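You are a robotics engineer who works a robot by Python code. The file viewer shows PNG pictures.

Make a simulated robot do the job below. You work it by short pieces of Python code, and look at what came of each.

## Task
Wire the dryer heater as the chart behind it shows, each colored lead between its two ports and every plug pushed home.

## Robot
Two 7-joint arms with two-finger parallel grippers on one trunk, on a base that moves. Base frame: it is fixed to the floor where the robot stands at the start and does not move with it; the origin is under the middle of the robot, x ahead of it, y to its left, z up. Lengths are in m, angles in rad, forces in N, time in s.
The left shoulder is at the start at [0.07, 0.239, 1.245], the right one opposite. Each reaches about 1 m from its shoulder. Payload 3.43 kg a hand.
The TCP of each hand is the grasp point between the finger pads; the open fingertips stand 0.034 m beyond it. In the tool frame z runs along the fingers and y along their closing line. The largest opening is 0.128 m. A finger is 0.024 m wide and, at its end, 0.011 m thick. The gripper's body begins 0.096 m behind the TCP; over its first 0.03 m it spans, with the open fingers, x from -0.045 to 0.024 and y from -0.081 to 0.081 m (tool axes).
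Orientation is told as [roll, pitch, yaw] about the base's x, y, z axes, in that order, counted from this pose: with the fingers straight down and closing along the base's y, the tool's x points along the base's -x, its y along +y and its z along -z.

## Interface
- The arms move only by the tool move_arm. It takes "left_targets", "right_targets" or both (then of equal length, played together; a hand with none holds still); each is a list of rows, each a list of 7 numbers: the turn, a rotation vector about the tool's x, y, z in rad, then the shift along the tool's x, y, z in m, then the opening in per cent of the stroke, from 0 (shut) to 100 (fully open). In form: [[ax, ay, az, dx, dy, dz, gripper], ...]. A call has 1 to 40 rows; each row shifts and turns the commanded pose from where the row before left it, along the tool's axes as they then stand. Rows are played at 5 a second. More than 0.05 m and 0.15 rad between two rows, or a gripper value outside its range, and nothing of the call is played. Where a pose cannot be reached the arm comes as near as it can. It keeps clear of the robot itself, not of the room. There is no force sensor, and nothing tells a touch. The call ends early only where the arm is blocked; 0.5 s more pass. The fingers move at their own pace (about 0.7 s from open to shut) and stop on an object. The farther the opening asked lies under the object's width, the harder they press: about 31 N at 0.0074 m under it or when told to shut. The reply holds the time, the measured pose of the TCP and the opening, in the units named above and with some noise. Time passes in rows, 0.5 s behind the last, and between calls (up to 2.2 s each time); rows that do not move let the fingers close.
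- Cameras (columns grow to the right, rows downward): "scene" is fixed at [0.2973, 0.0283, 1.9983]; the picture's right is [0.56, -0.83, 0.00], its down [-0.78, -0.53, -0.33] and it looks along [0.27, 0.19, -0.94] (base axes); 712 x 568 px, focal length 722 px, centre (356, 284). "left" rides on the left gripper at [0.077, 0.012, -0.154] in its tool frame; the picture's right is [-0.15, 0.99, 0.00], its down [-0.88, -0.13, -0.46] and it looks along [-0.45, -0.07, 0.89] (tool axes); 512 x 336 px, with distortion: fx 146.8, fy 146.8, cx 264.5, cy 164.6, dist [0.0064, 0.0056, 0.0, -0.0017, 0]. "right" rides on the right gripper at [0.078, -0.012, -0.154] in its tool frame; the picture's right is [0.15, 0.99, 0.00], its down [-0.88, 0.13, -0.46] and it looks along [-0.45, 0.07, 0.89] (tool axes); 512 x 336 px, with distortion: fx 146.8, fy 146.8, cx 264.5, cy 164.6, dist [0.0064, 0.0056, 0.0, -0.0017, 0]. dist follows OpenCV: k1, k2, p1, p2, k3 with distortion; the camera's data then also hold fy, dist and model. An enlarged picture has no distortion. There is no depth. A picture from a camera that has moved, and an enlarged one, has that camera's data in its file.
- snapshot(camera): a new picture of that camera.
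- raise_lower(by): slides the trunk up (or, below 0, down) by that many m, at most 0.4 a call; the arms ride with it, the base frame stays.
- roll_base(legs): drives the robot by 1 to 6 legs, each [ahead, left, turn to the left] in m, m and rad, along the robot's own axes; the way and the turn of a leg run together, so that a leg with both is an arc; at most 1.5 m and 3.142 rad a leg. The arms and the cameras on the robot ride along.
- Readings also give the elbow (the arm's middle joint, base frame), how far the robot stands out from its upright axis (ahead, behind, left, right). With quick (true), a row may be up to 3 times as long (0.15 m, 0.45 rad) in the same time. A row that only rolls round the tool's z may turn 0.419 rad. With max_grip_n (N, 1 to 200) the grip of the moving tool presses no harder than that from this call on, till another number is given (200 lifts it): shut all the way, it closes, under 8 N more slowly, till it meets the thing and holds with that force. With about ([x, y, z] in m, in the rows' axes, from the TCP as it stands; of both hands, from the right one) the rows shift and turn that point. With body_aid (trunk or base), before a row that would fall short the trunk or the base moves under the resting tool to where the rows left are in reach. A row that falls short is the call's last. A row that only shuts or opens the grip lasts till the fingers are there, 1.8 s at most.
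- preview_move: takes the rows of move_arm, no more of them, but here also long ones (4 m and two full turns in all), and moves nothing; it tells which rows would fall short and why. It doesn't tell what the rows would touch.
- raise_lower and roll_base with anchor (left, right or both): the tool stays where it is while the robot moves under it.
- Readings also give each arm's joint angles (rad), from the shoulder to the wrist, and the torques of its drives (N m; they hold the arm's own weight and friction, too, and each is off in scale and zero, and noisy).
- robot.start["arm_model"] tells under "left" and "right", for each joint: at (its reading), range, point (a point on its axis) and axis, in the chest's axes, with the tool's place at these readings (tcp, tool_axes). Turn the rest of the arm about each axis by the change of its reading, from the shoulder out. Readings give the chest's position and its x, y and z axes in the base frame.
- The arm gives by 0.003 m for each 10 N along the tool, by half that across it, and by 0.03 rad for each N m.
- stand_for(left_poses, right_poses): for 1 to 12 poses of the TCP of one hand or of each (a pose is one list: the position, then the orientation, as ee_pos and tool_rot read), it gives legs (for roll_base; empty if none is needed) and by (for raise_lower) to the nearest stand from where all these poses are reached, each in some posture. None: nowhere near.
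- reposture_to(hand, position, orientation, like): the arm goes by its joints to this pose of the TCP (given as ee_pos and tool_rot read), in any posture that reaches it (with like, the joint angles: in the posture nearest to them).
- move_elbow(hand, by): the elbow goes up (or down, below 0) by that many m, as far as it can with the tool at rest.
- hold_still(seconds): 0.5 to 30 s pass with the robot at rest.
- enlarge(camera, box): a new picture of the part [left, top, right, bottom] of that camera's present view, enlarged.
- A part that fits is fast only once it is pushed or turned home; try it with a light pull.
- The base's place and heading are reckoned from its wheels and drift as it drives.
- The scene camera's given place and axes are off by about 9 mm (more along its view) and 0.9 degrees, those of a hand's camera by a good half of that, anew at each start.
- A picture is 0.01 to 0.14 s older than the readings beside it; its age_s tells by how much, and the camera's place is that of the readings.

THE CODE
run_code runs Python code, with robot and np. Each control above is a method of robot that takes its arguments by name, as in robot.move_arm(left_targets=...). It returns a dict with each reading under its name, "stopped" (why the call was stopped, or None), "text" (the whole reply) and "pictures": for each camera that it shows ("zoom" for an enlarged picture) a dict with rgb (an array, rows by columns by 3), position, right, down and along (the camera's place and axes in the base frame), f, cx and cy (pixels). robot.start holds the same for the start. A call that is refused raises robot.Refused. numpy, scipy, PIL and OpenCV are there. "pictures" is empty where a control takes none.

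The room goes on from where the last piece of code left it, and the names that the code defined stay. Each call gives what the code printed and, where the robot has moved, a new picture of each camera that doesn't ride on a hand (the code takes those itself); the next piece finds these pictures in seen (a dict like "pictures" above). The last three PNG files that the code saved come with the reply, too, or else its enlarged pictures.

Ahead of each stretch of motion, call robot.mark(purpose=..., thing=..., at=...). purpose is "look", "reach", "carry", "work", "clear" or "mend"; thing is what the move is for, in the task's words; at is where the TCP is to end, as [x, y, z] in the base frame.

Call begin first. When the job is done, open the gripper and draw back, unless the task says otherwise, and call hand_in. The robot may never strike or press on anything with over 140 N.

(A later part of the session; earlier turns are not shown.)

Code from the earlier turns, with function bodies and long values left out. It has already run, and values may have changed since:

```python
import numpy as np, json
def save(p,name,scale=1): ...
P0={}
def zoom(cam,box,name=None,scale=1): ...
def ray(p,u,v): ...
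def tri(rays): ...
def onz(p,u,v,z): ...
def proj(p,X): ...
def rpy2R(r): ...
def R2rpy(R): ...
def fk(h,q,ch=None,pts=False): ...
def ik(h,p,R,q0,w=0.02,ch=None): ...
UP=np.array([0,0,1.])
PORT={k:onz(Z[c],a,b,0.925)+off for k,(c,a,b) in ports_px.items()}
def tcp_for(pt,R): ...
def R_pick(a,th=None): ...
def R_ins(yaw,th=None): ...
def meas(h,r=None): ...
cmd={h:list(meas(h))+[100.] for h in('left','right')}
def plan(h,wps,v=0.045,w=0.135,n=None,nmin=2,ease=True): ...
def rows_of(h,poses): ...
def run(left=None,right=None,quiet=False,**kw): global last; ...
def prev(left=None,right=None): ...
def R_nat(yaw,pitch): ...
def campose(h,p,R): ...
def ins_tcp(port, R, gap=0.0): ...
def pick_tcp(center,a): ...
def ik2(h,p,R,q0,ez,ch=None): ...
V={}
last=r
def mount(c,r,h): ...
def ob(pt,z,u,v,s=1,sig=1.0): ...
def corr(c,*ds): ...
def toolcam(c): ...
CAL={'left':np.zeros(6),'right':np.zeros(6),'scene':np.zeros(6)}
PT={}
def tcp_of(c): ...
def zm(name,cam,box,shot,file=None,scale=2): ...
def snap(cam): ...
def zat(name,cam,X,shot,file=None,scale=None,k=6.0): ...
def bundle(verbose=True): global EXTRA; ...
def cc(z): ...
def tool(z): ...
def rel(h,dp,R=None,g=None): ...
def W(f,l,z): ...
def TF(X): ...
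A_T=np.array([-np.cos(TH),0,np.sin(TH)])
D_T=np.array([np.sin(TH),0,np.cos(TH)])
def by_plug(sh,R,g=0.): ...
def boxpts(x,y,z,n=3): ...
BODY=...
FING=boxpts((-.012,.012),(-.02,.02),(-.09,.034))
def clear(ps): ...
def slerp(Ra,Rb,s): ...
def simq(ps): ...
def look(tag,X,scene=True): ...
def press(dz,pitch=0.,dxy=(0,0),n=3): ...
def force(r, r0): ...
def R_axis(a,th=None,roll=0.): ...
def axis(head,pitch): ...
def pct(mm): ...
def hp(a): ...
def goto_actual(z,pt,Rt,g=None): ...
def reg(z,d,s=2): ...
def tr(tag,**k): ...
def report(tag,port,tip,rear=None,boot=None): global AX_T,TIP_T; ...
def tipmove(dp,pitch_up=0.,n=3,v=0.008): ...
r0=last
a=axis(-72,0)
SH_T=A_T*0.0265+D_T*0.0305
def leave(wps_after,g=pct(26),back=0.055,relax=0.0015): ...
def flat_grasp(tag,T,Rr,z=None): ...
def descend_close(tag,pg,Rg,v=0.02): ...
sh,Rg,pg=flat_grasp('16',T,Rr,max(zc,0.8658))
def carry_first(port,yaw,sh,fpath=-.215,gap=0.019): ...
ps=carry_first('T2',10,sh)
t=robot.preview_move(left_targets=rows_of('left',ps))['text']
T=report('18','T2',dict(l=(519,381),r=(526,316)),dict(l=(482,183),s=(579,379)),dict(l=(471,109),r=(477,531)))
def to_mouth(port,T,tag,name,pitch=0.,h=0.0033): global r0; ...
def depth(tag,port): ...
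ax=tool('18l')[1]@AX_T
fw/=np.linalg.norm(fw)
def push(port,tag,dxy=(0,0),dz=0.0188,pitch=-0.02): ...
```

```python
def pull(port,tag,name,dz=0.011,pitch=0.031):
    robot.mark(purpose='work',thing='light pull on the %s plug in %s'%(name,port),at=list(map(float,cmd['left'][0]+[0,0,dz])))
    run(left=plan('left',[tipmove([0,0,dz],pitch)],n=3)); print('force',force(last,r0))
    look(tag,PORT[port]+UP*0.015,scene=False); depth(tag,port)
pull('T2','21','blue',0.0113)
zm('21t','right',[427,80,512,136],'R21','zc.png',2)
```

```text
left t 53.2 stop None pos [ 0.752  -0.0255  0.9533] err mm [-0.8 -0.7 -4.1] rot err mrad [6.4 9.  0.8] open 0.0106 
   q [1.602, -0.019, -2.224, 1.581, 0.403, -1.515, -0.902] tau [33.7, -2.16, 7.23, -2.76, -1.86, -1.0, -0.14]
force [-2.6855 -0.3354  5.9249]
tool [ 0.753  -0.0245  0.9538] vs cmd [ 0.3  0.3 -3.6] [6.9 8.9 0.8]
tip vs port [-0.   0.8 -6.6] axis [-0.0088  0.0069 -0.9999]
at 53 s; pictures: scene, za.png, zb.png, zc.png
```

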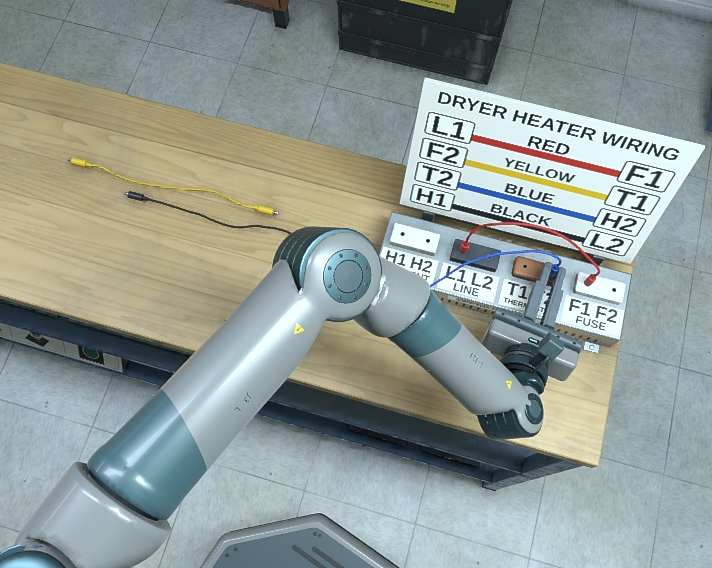

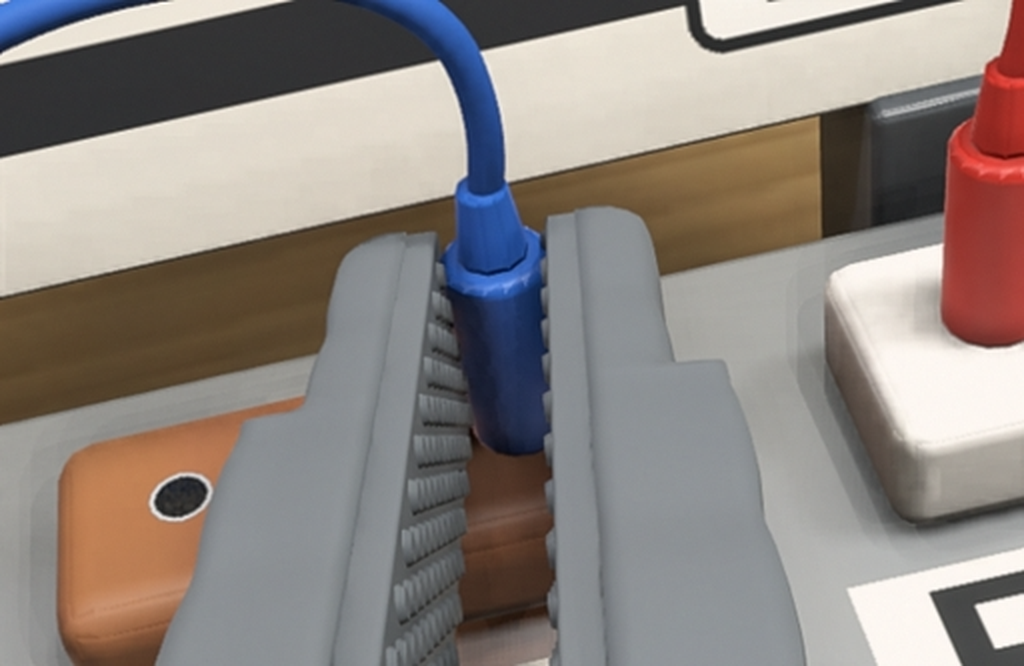

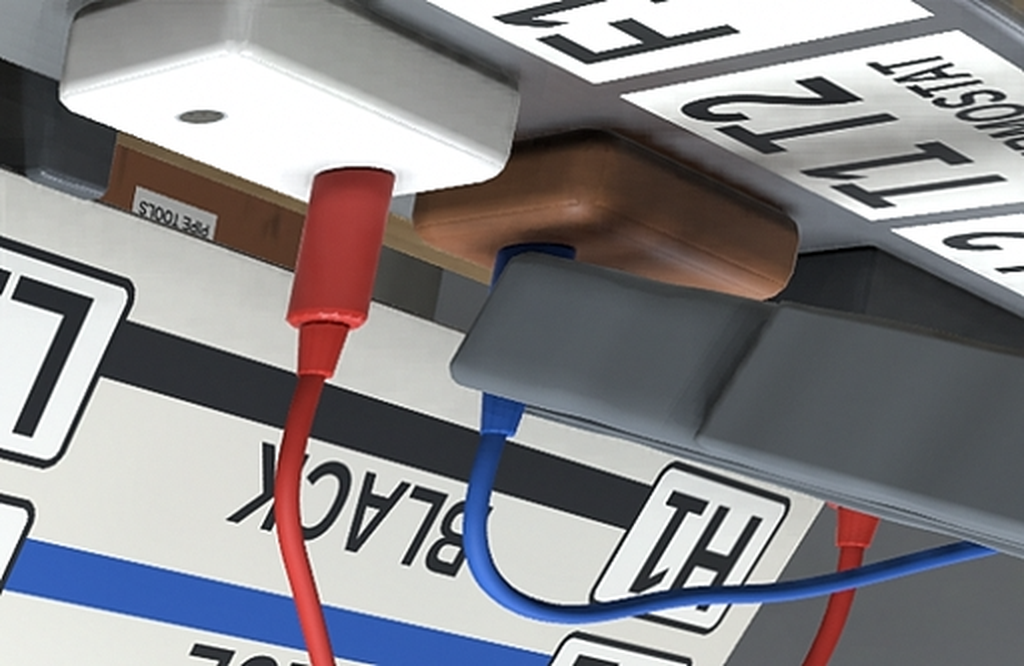

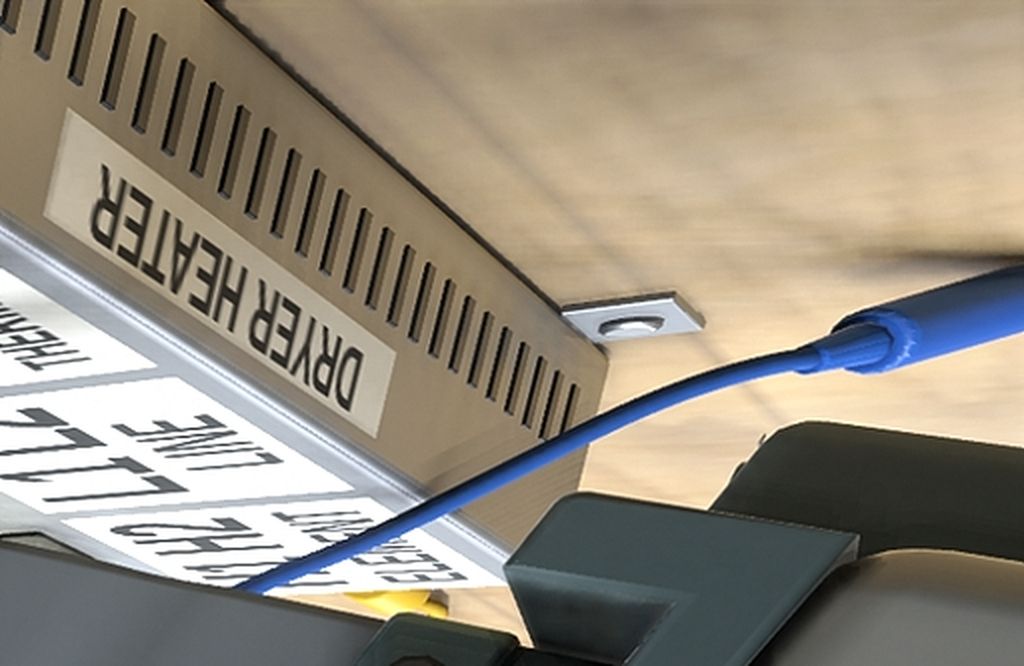

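```python
c=cc('21t'); Rr=onz(c,876/2,341/2,0.875); print(Rr,TF(Rr))
def go_second(port,name,Rr,head,pitch,tag,relax=0.003):
    global SH_T,sh,a
    SH_T=A_T*0.0265+D_T*0.0288
    a=axis(head,pitch); sh=Rr+a*0.025; Rg=R_axis(a); pg=sh-Rg@SH_T; hov=pg-Rg[:,2]*0.06
    Rc=cmd['left'][1]; g=pct(28); lp=TF(PORT[port])[1]; th=TF(hov)
    o,wps=leave([(W(-.16,lp+.05,1.005),slerp(Rc,Rg,.35),g),(W(th[0]-.025,th[1]-.06,.995),slerp(Rc,Rg,.85),g),(hov,Rg,g)],relax=relax)
    sv=list(cmd['left']); cmd['left']=list(o[0]); ps=plan('left',wps,v=0.04,w=0.13); cmd['left']=sv
    clear(ps); simq(ps)
    t=robot.preview_move(left_targets=rows_of('left',o+ps))['text']; print(t)
    if 'every row' not in t: return
    robot.mark(purpose='clear',thing='%s plug in %s'%(name,port),at=list(map(float,ps[2][0])))
    run(left=o,quiet=True)
    robot.mark(purpose='reach',thing='%s lead, second plug'%name,at=list(map(float,hov)))
    run(left=ps); look(tag,sh-a*0.01)
go_second('T2','blue',Rr,140,-25,'22')
```

```text
[0.608  0.1603 0.875 ] [-0.1114  0.3238  0.875 ]
body [81, 92, 109, 129, 148, 163, 173, 182, 191, 199, 206, 211, 172, 158, 149]
fing [8, 36, 44, 102, 108, 111, 109, 107, 105, 102, 100, 97, 88, 73, 66]
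q end [ 1.87  0.6  -2.13  1.87  1.66 -1.05 -2.65] 0.0 elbow [0.4311 0.4531 1.3369]
every row is in reach
left t 57.8 stop None pos [0.5978 0.1715 0.9622] err mm [2.1 0.9 0.7] rot err mrad [ 3.   0.4 -5.3] open 0.0276 
   q [1.871, 0.593, -2.133, 1.874, 1.656, -1.056, -2.641] tau [26.92, -2.65, 7.24, -2.05, -0.21, 0.37, 0.0]
tool [0.5958 0.1706 0.9612] vs cmd [ 0.1  0.  -0.3] [ 2.3  0.8 -6.2]
at 58 s; pictures: scene, za.png, zb.png, zc.png
```

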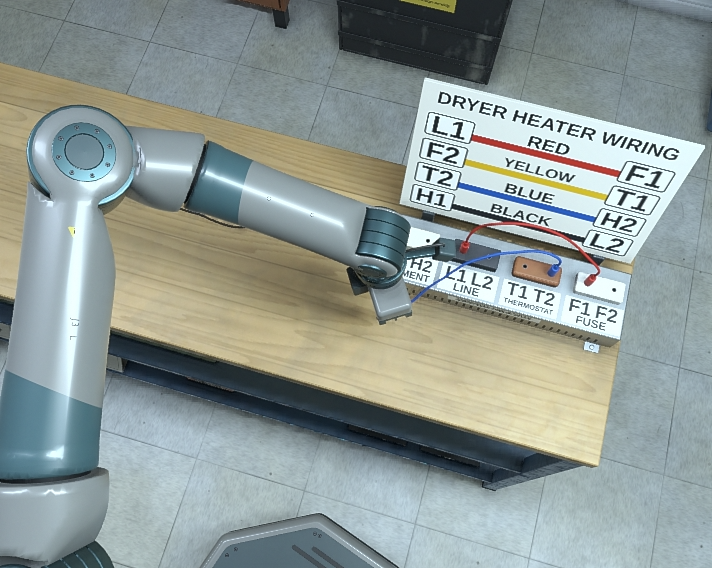

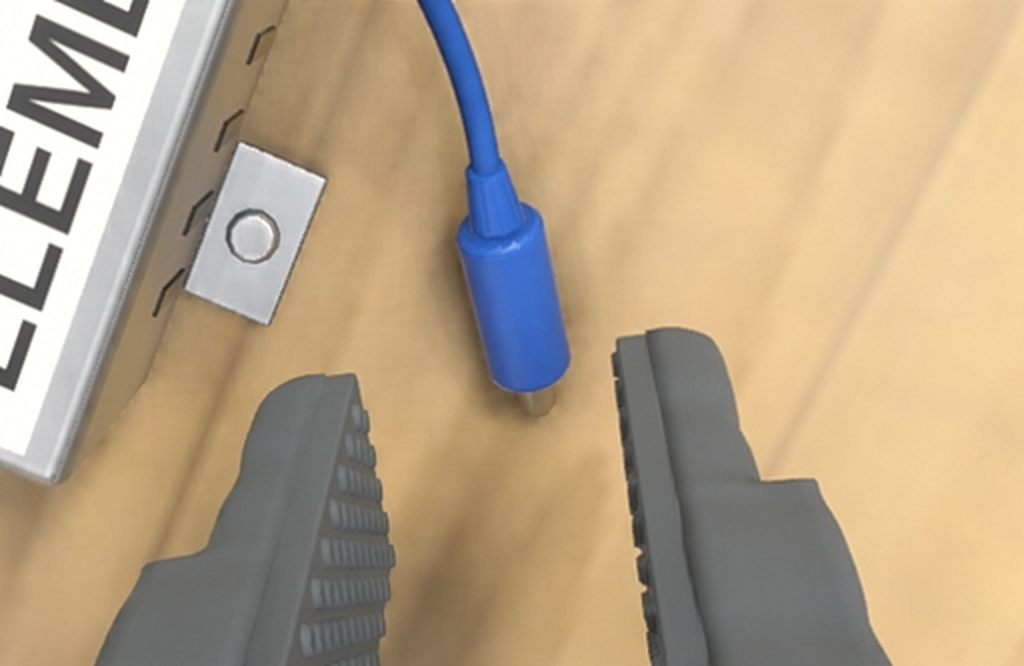

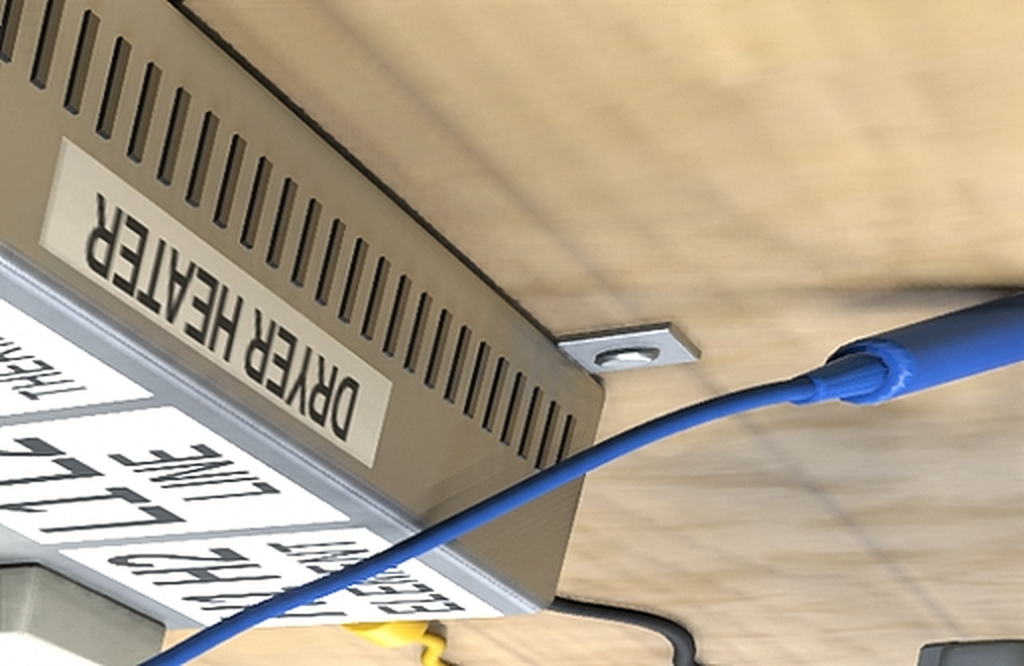

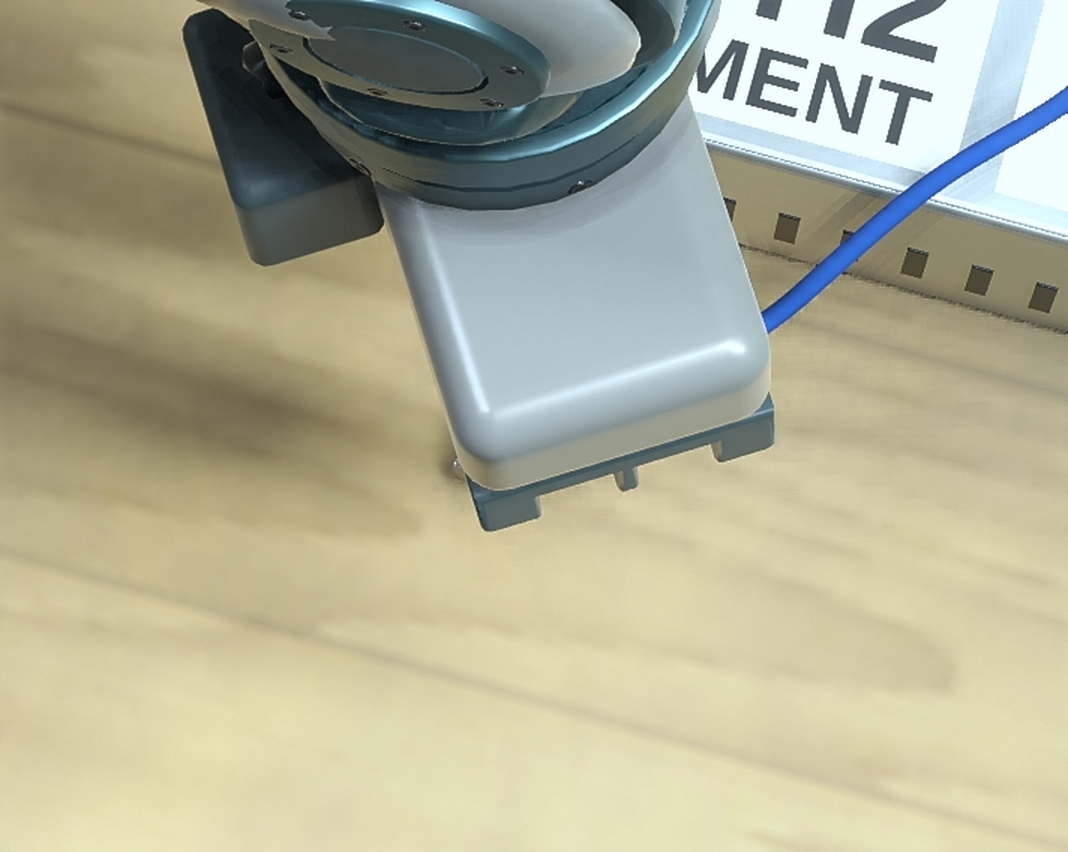

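```python
reg('22l',dict(sL=(252,236),Hfl=(24,456))); reg('22r',dict(sL=(626,357),Tfl=(153,397),Lfl=(351,521)))
Rr,e=tr('22',l=(499,229),r=(869,371)); B,e2=tr('22',l=(485,170),r=(797,391)); print(Rr,e,B,e2,hp(Rr-B),np.linalg.norm(Rr-B))
for z in(0.861,0.862,0.863,0.864):
    T=onz(cc('22l'),537/2,400/2,z); print(z,T,hp(T-Rr),hp(T-B),np.linalg.norm(T-Rr),np.linalg.norm(T-B),proj(cc('22s'),T)*1.5)
```

```text
22l reg [ 0.1  0.4  0.  -0.4 -0.1 -0.7] res [-0.2 -0.3  0.2  0.4]
22r reg [ 0.3  0.3 -0.1 -0.8  0.4  0.9] res [-0.1  0.2  0.1  0.3  0.1 -0.4]
[0.6091 0.1584 0.8757] [0.01 0.01] [0.6166 0.1531 0.8801] [0.42 0.42] (np.float64(144.8768405489067), np.float64(-25.642053500334917)) 0.010186366151115159
0.861 [0.5861 0.1762 0.861 ] (np.float64(142.1945023798156), np.float64(-26.793925395625227)) (np.float64(142.83728097588983), np.float64(-26.524509935268966)) 0.03263709131972538 0.042815042934498136 [461.9981 468.7792]
0.862 [0.5863 0.176  0.862 ] (np.float64(142.30707650793667), np.float64(-25.419993006703727)) (np.float64(142.9274367490069), np.float64(-25.47778078527276)) 0.03194463036065515 0.04212461384627032 [463.7096 467.0888]
0.863 [0.5865 0.1758 0.863 ] (np.float64(142.42186483999828), np.float64(-23.98595858940473)) (np.float64(143.01893165043427), np.float64(-24.39648820712706)) 0.03127144927758759 0.041448796531225164 [465.4237 465.3957]
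0.864 [0.5867 0.1756 0.864 ] (np.float64(142.53893240182933), np.float64(-22.48972692548737)) (np.float64(143.111795262309), np.float64(-23.279709482501648)) 0.030618819750892323 0.040788317298602515 [467.1406 463.6999]
at 58 s; pictures: none, as the robot has not moved
```

```python
T=onz(cc('22l'),537/2,400/2,0.862); a=T-B; a/=np.linalg.norm(a); Rg=R_axis(a); sh=T-a*0.0067
SH_T=A_T*0.027+D_T*0.029; pg=sh-Rg@SH_T
robot.mark(purpose='reach',thing='blue lead, second plug',at=list(map(float,pg)))
r=descend_close('22',pg,Rg,v=0.022)
zat('23l','left',sh-a*.01,'L23','za.png'); print(tool('23l')[0]-pg)
```

```text
delta [ 0.0051 -0.0057 -0.0587]
body [142, 128, 111, 97, 90]
fing [59, 45, 28, 14, 7]
left t 59.7 stop None pos [0.6003 0.1656 0.9021] err mm [-0.6  0.7 -0.7] rot err mrad [ 6.9 -0.7  2. ] open 0.0103 
   q [1.766, 0.562, -2.152, 1.836, 1.546, -0.995, -2.539] tau [28.27, -3.36, 6.78, -1.39, -0.14, 0.46, -0.06]
[-0.001   0.001  -0.0003]
at 60 s; pictures: scene, za.png
```

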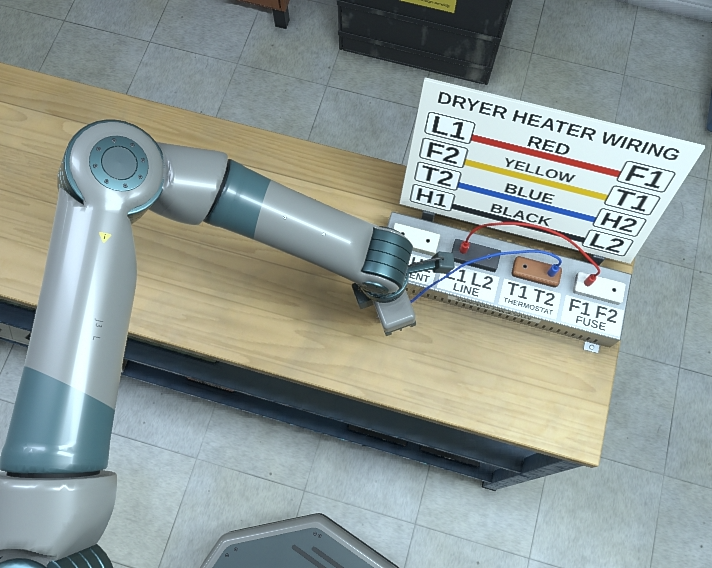

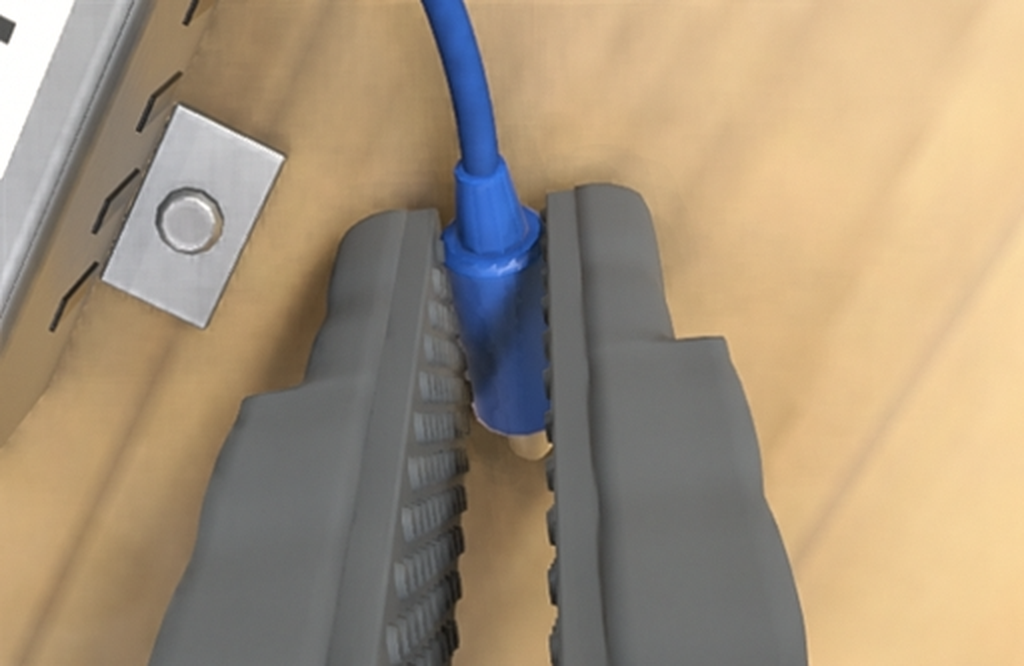

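```python
def carry_second(port,yaw,sh,name,tag,gap=0.019):
    Ri=R_ins(np.radians(yaw)); Rc=cmd['left'][1]; tf=TF(sh); lp=TF(PORT[port])[1]; zp=PORT[port][2]; dl=tf[1]-lp
    wps=[by_plug(W(tf[0]-.002,tf[1]-.03*dl,.90),slerp(Rc,Ri,.1)),by_plug(W(min(-.10,tf[0]*.8),lp+.55*dl,.95),slerp(Rc,Ri,.5)),by_plug(W(-.04,lp+.1*dl,.96),slerp(Rc,Ri,.9)),by_plug(W(0,lp,zp+gap),Ri)]
    ps=plan('left',wps,v=0.035,w=0.12); clear(ps); simq(ps)
    t=robot.preview_move(left_targets=rows_of('left',ps))['text']; print(t)
    if 'every row' in t:
        robot.mark(purpose='carry',thing='%s lead, second plug to %s'%(name,port),at=list(map(float,ps[-1][0])))
        run(left=ps); look(tag,PORT[port]+UP*0.015)
carry_second('H2',12,sh,'blue','24')
```

```text
body [104, 160, 168, 174, 176, 174, 168, 159, 150, 142, 133, 124, 107, 99]
fing [19, 41, 56, 69, 45, 53, 53, 47, 47, 47, 50, 52, 27, 22]
q end [ 1.5   0.51 -2.06  2.03  0.11 -1.64 -1.08] 0.0 elbow [0.4561 0.4209 1.2043]
every row is in reach
left t 63.1 stop None pos [0.6927 0.1636 0.9735] err mm [-0.6 -1.  -0.2] rot err mrad [ 3.8 -1.5 -0.4] open 0.0103 
   q [1.538, 0.487, -2.108, 2.047, 0.129, -1.649, -1.037] tau [27.41, -0.62, 5.99, 0.86, -1.04, -0.07, -0.07]
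tool [0.693  0.1633 0.9747] vs cmd [-0.2 -1.3  1. ] [ 2.3 -1.3 -3.1]
at 63 s; pictures: scene, za.png, zb.png, zc.png
```

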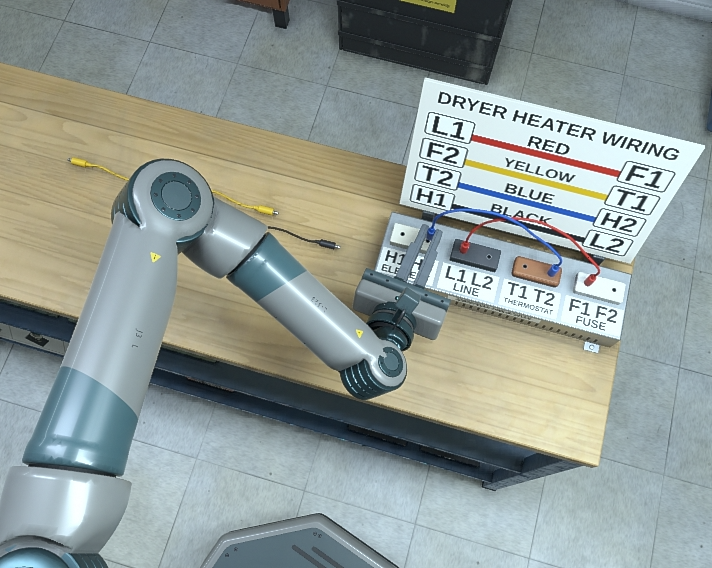

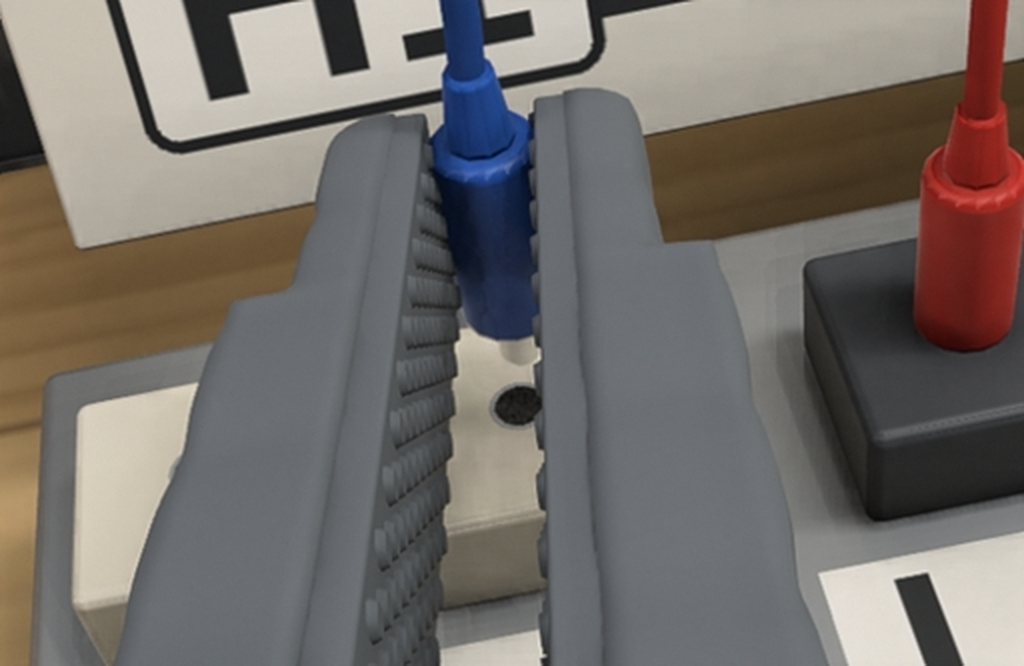

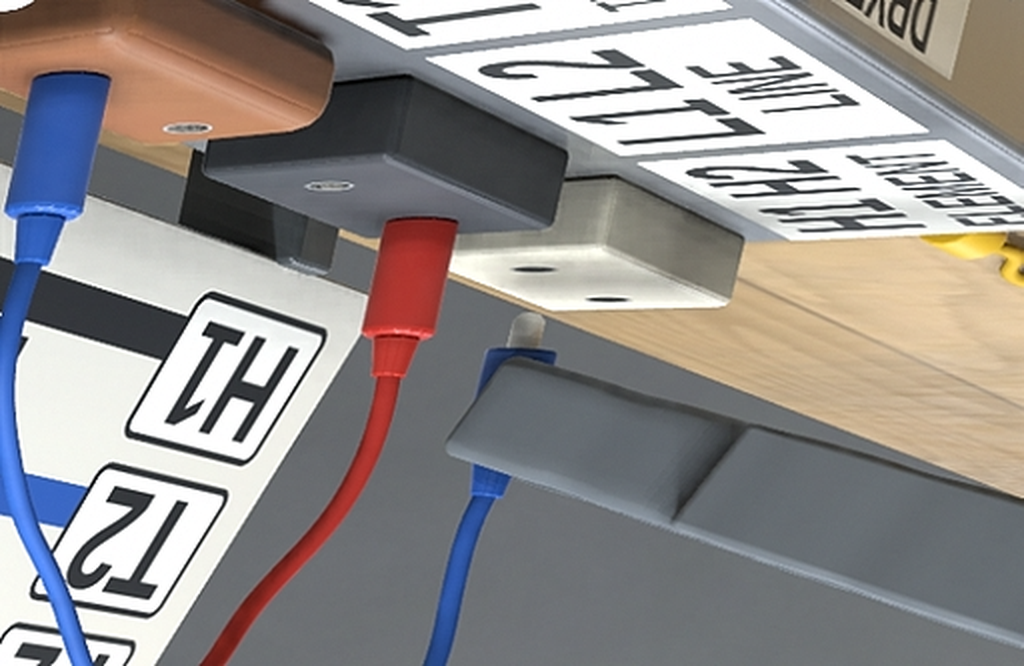

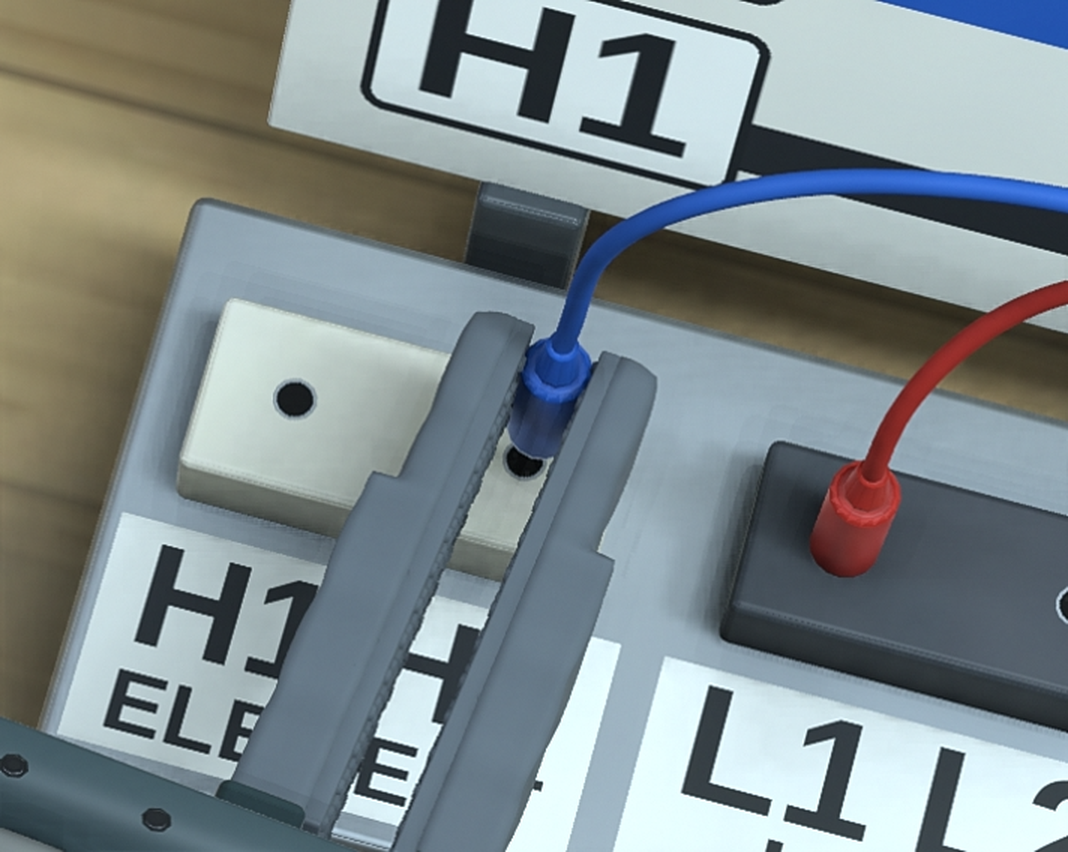

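```python
reg('24l',dict(H2=(519,406)))
reg('24r',dict(T1=(188,128),L2=(329,185),H2=(535,269),H1=(608,299)))
T=report('24','H2',dict(l=(518,346),r=(528,325)),dict(l=(481,148),s=(556,373)),dict(l=(467,71),r=(487,493)))
def lean(tag):
    ax=tool(tag+'l')[1]@AX_T; fw=cmd['left'][1][:,2]*[1,1,0]; fw/=np.linalg.norm(fw); print('lean fwd',ax@fw); return ax@fw
ln=lean('24')
if np.linalg.norm((T-PORT['H2'])[:2])<0.004 and abs(ln)<0.08: to_mouth('H2',T+[0.0004,0,0],'25','blue',-0.5*ln)
```

```text
24l reg [ 0.4  0.9 -0.  -1.8  0.8 -0. ] res [0.1 0.2]
24r reg [ 0.3  0.5 -0.  -1.2  0.4  0.9] res [-0.2  0.2  0.6  0.3 -0.1 -0.2 -0.2 -0.2]
tip-port mm [-1.3 -1.8 13.5] [0.28 0.28] tool [-20.8  -0.2  38.3]
rear [-1.6 -2.1 45.5] [0.08 0.08] len 32.0 tool [ 9.2  0.  27. ]
boot [-0.4 -1.7 54.6] [0.35 0.35] len 41.1 tool [18.2 -0.1 25.1]
axis in base [-0.0074 -0.0001 -1.    ] angle in tool 19.590805733208917
lean fwd -0.00727924402576276
move [  0.9103   1.8267 -10.2263]
left t 64.1 stop None pos [0.6943 0.1655 0.9645] err mm [ 0.2 -0.9  1.1] rot err mrad [3.3 4.1 0.4] open 0.0103 
   q [1.524, 0.487, -2.115, 2.033, 0.113, -1.639, -1.031] tau [27.09, -0.73, 6.55, 0.43, -1.0, -0.08, -0.09]
tool [0.6934 0.1645 0.9634] vs cmd [-0.7 -1.9  0. ] [ 3.8  5.4 -4.2]
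tip vs port [-0.2  0.1  3.1] axis [-0.0089  0.0031 -1.    ]
at 64 s; pictures: scene, za.png, zb.png
```

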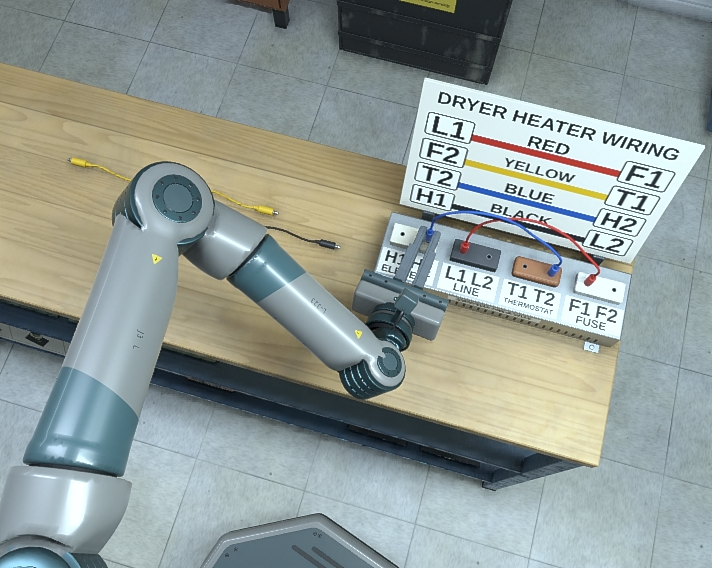

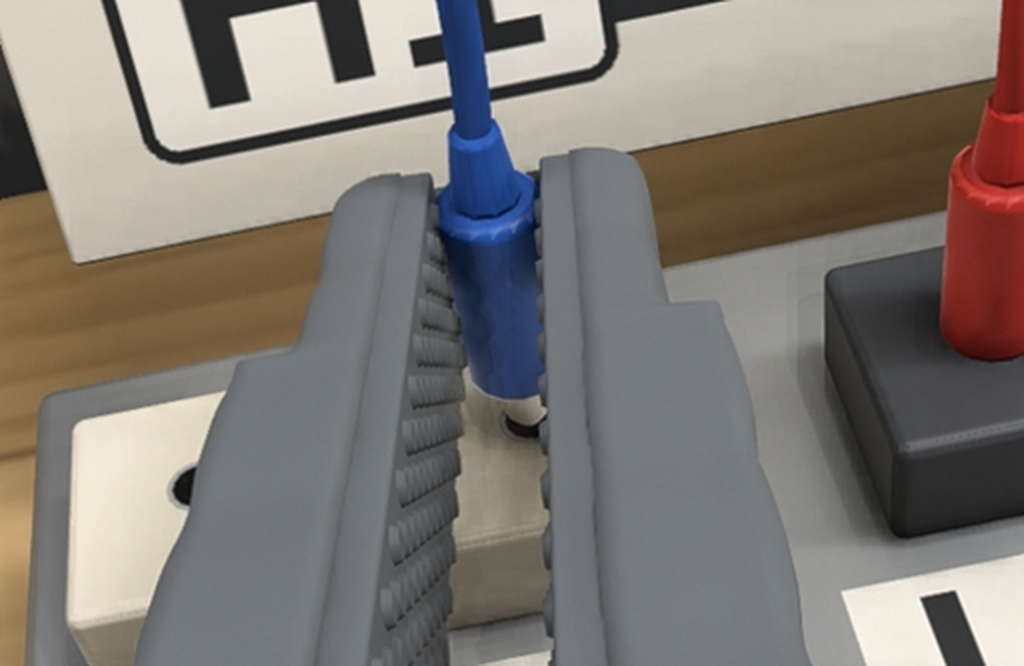

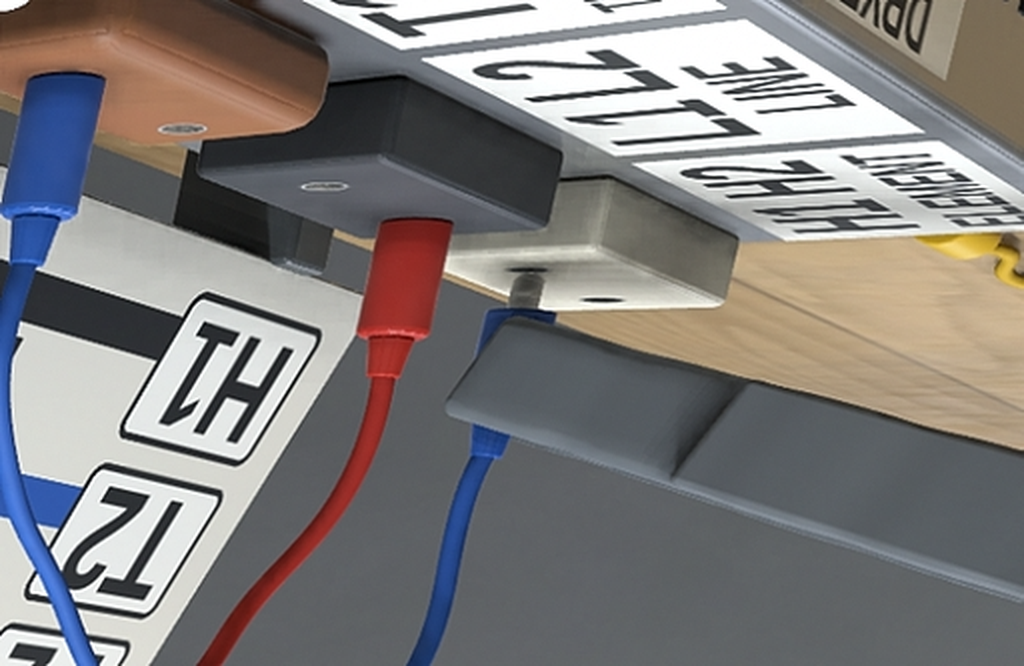

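```python
push('H2','26',(0,0),0.019)
```

```text
left t 65.6 stop None pos [0.694  0.1639 0.9535] err mm [-0.7 -2.6  8.5] rot err mrad [  6.8 -27.8  -6. ] open 0.0103 
   q [1.496, 0.483, -2.122, 2.007, 0.08, -1.632, -1.021] tau [15.45, -0.32, -0.19, 0.16, 2.55, 2.09, 0.04]
force [  2.559    0.6152 -18.3658]
tool [0.6938 0.1649 0.9527] vs cmd [-0.9 -1.6  7.7] [  7.  -25.3  -5.2]
tip vs port [ 0.6  0.4 -7.4] axis [ 0.0023  0.0022 -1.    ]
at 66 s; pictures: scene, za.png, zb.png
```

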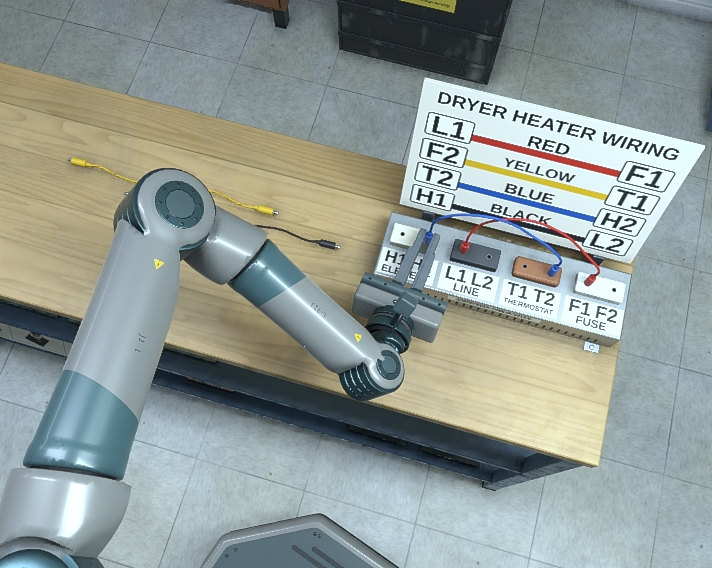

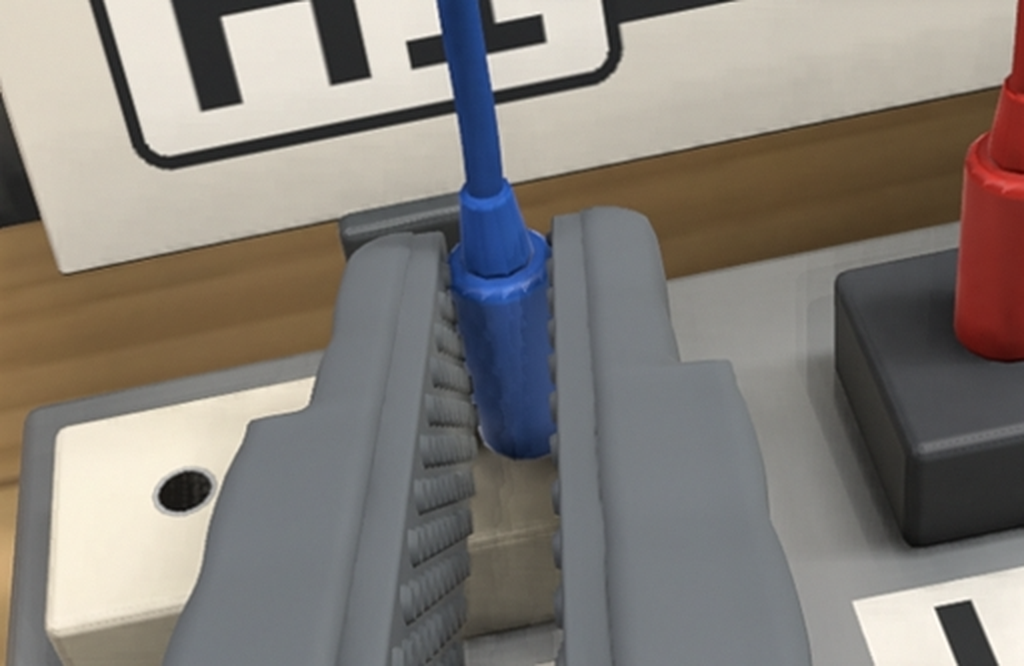

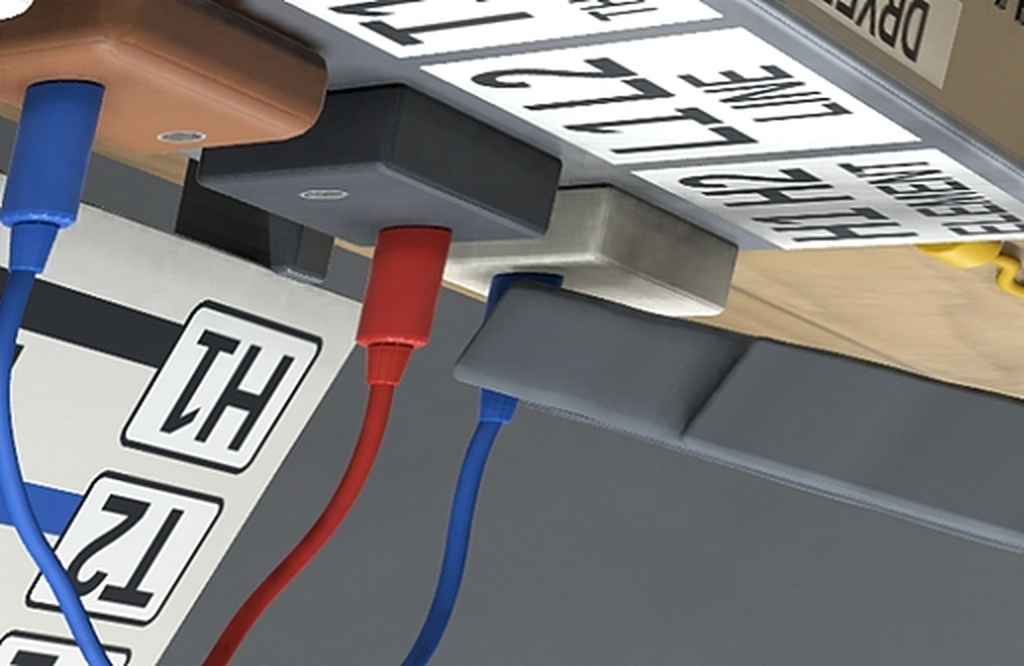

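```python
pull('H2','27','blue',0.0105,0.031)
```

```text
left t 66.8 stop None pos [0.6941 0.164  0.9537] err mm [ 0.4 -2.3 -0.9] rot err mrad [ 1.6  6.8 -8.4] open 0.0103 
   q [1.518, 0.48, -2.136, 2.025, 0.096, -1.639, -1.011] tau [28.89, 0.85, 6.96, -0.13, -1.27, -1.3, -0.15]
force [-1.7515  2.8327  3.8453]
tool [0.6937 0.1653 0.9529] vs cmd [-0.  -1.  -1.7] [ 3.2  5.8 -7.1]
tip vs port [ 0.5  0.8 -7.2] axis [ 0.0015  0.0047 -1.    ]
at 67 s; pictures: scene, za.png, zb.png
```

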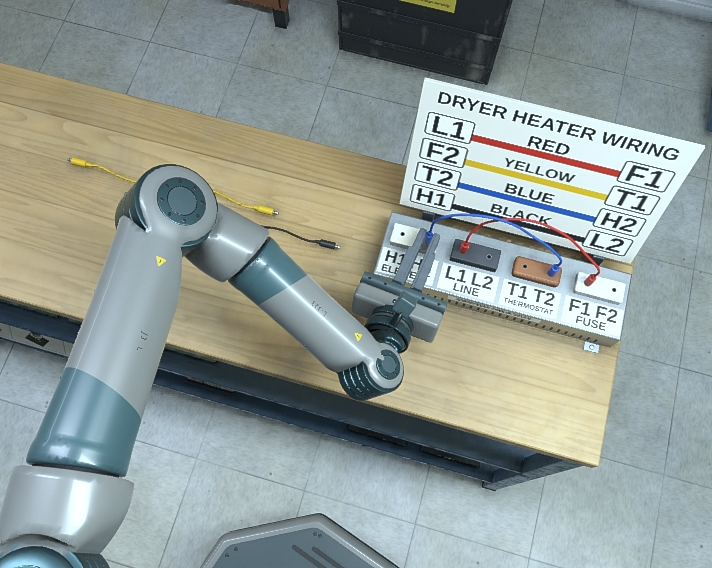

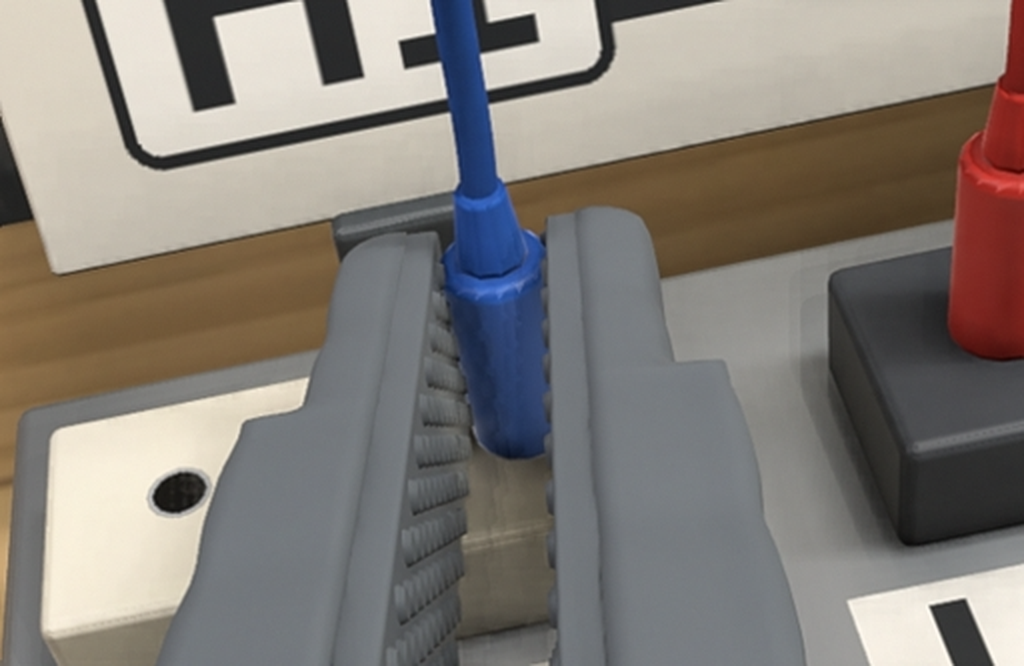

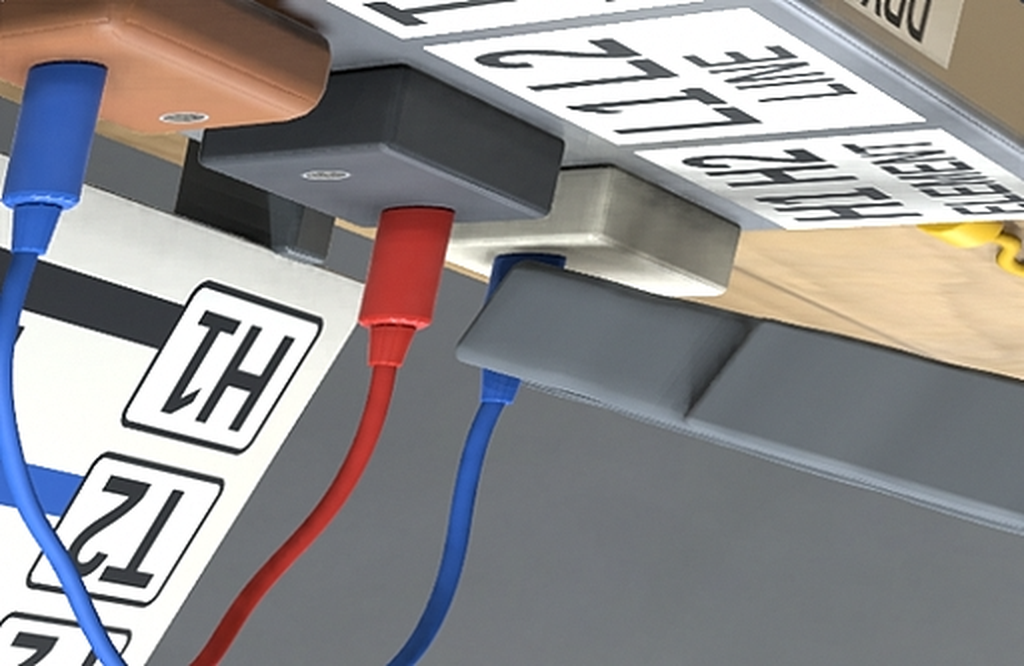

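```python
Sc=corr(P0['scene'],CAL['scene']); Rc2=corr(V['R2'],CAL['right'])
cbl=tri([ray(Sc,400,202),ray(Rc2,806/2,270/2)]); ctl=tri([ray(Sc,426,78),ray(Rc2,728/2,396/2)]); cbr=tri([ray(Sc,632,263),ray(Rc2,642/2,214/2)])
print(TF(cbl[0]),cbl[1],TF(ctl[0]),ctl[1],TF(cbr[0]))
def chartclear(ps):
    b,t=TF(cbl[0]),TF(ctl[0]); out=[]
    for p,R,g in ps:
        X=TF(p+np.r_[BODY,FING]@R.T); s=np.clip((X[:,2]-b[2])/(t[2]-b[2]),0,1); q=b+s[:,None]*(t-b)
        out.append(int(1e3*np.sqrt(np.maximum(q[:,0]-X[:,0],0)**2+np.maximum(X[:,1]-q[:,1],0)**2+np.maximum(X[:,2]-t[2],0)**2).min()))
    print('chart',out)
def go_first(port,name,tip,mid,tag):
    global SH_T,sh,a
    SH_T=A_T*0.0265+D_T*0.0305
    a=axis(-72.3,0); sh=tip-a*0.0067; Rg=R_axis(a); pg=sh-Rg@SH_T; hov=pg-Rg[:,2]*0.05
    Rc=cmd['left'][1]; g=pct(30)
    o,wps=leave([(mid,slerp(Rc,Rg,.45),g),(hov,Rg,g)])
    sv=list(cmd['left']); cmd['left']=list(o[0]); ps=plan('left',wps,v=0.04,w=0.13); cmd['left']=sv
    clear(ps); chartclear(ps); simq(ps)
    t=robot.preview_move(left_targets=rows_of('left',o+ps))['text']; print(t)
    if 'every row' not in t: return
    robot.mark(purpose='clear',thing='plug in %s'%port,at=list(map(float,ps[2][0])))
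    run(left=o,quiet=True)
    robot.mark(purpose='reach',thing='%s lead, first plug'%name,at=list(map(float,hov)))
    run(left=ps); X=sh-a*0.01
    zat(tag+'l','left',X,'L'+tag,'za.png'); zat(tag+'s','scene',X,'S','zc.png')
print(TF(PT['p_blackRtip']))
if TF(cbl[0])[1]<0.42 and TF(cbl[0])[0]>0.04: go_first('H2','black',PT['p_blackRtip'],W(-.09,.41,.985),'28')
```

```text
[0.0571 0.3604 0.9189] [0.00039880055728102205, 0.0003988005572807811] [0.1316 0.357  1.1644] [0.0017643627098449398, 0.001764362709845202] [ 0.054  -0.0213  0.9233]
[-0.0269  0.4414  0.8663]
body [81, 92, 102, 111, 121, 130, 138, 145, 151, 158, 164, 169, 174, 178, 181, 178, 174, 169, 165, 163]
fing [7, 36, 38, 38, 37, 37, 39, 45, 85, 84, 83, 81, 78, 76, 72, 67, 61, 55, 49, 47]
chart [73, 108, 123, 131, 133, 134, 133, 131, 131, 132, 134, 135, 135, 134, 132, 131, 127, 127, 126, 125]
q end [ 1.28  1.02 -1.36  1.62  1.65 -1.27 -0.71] 0.0 elbow [0.3159 0.5835 1.1801]
every row is in reach
left t 72.0 stop None pos [0.6396 0.3463 0.9458] err mm [2.  0.4 2. ] rot err mrad [ 5.3 -3.3 -1.4] open 0.0296 
   q [1.265, 1.018, -1.326, 1.642, 1.621, -1.286, -0.689] tau [23.66, 3.5, 7.29, 1.26, 0.02, 0.83, -0.06]
at 72 s; pictures: scene, za.png, zc.png
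```

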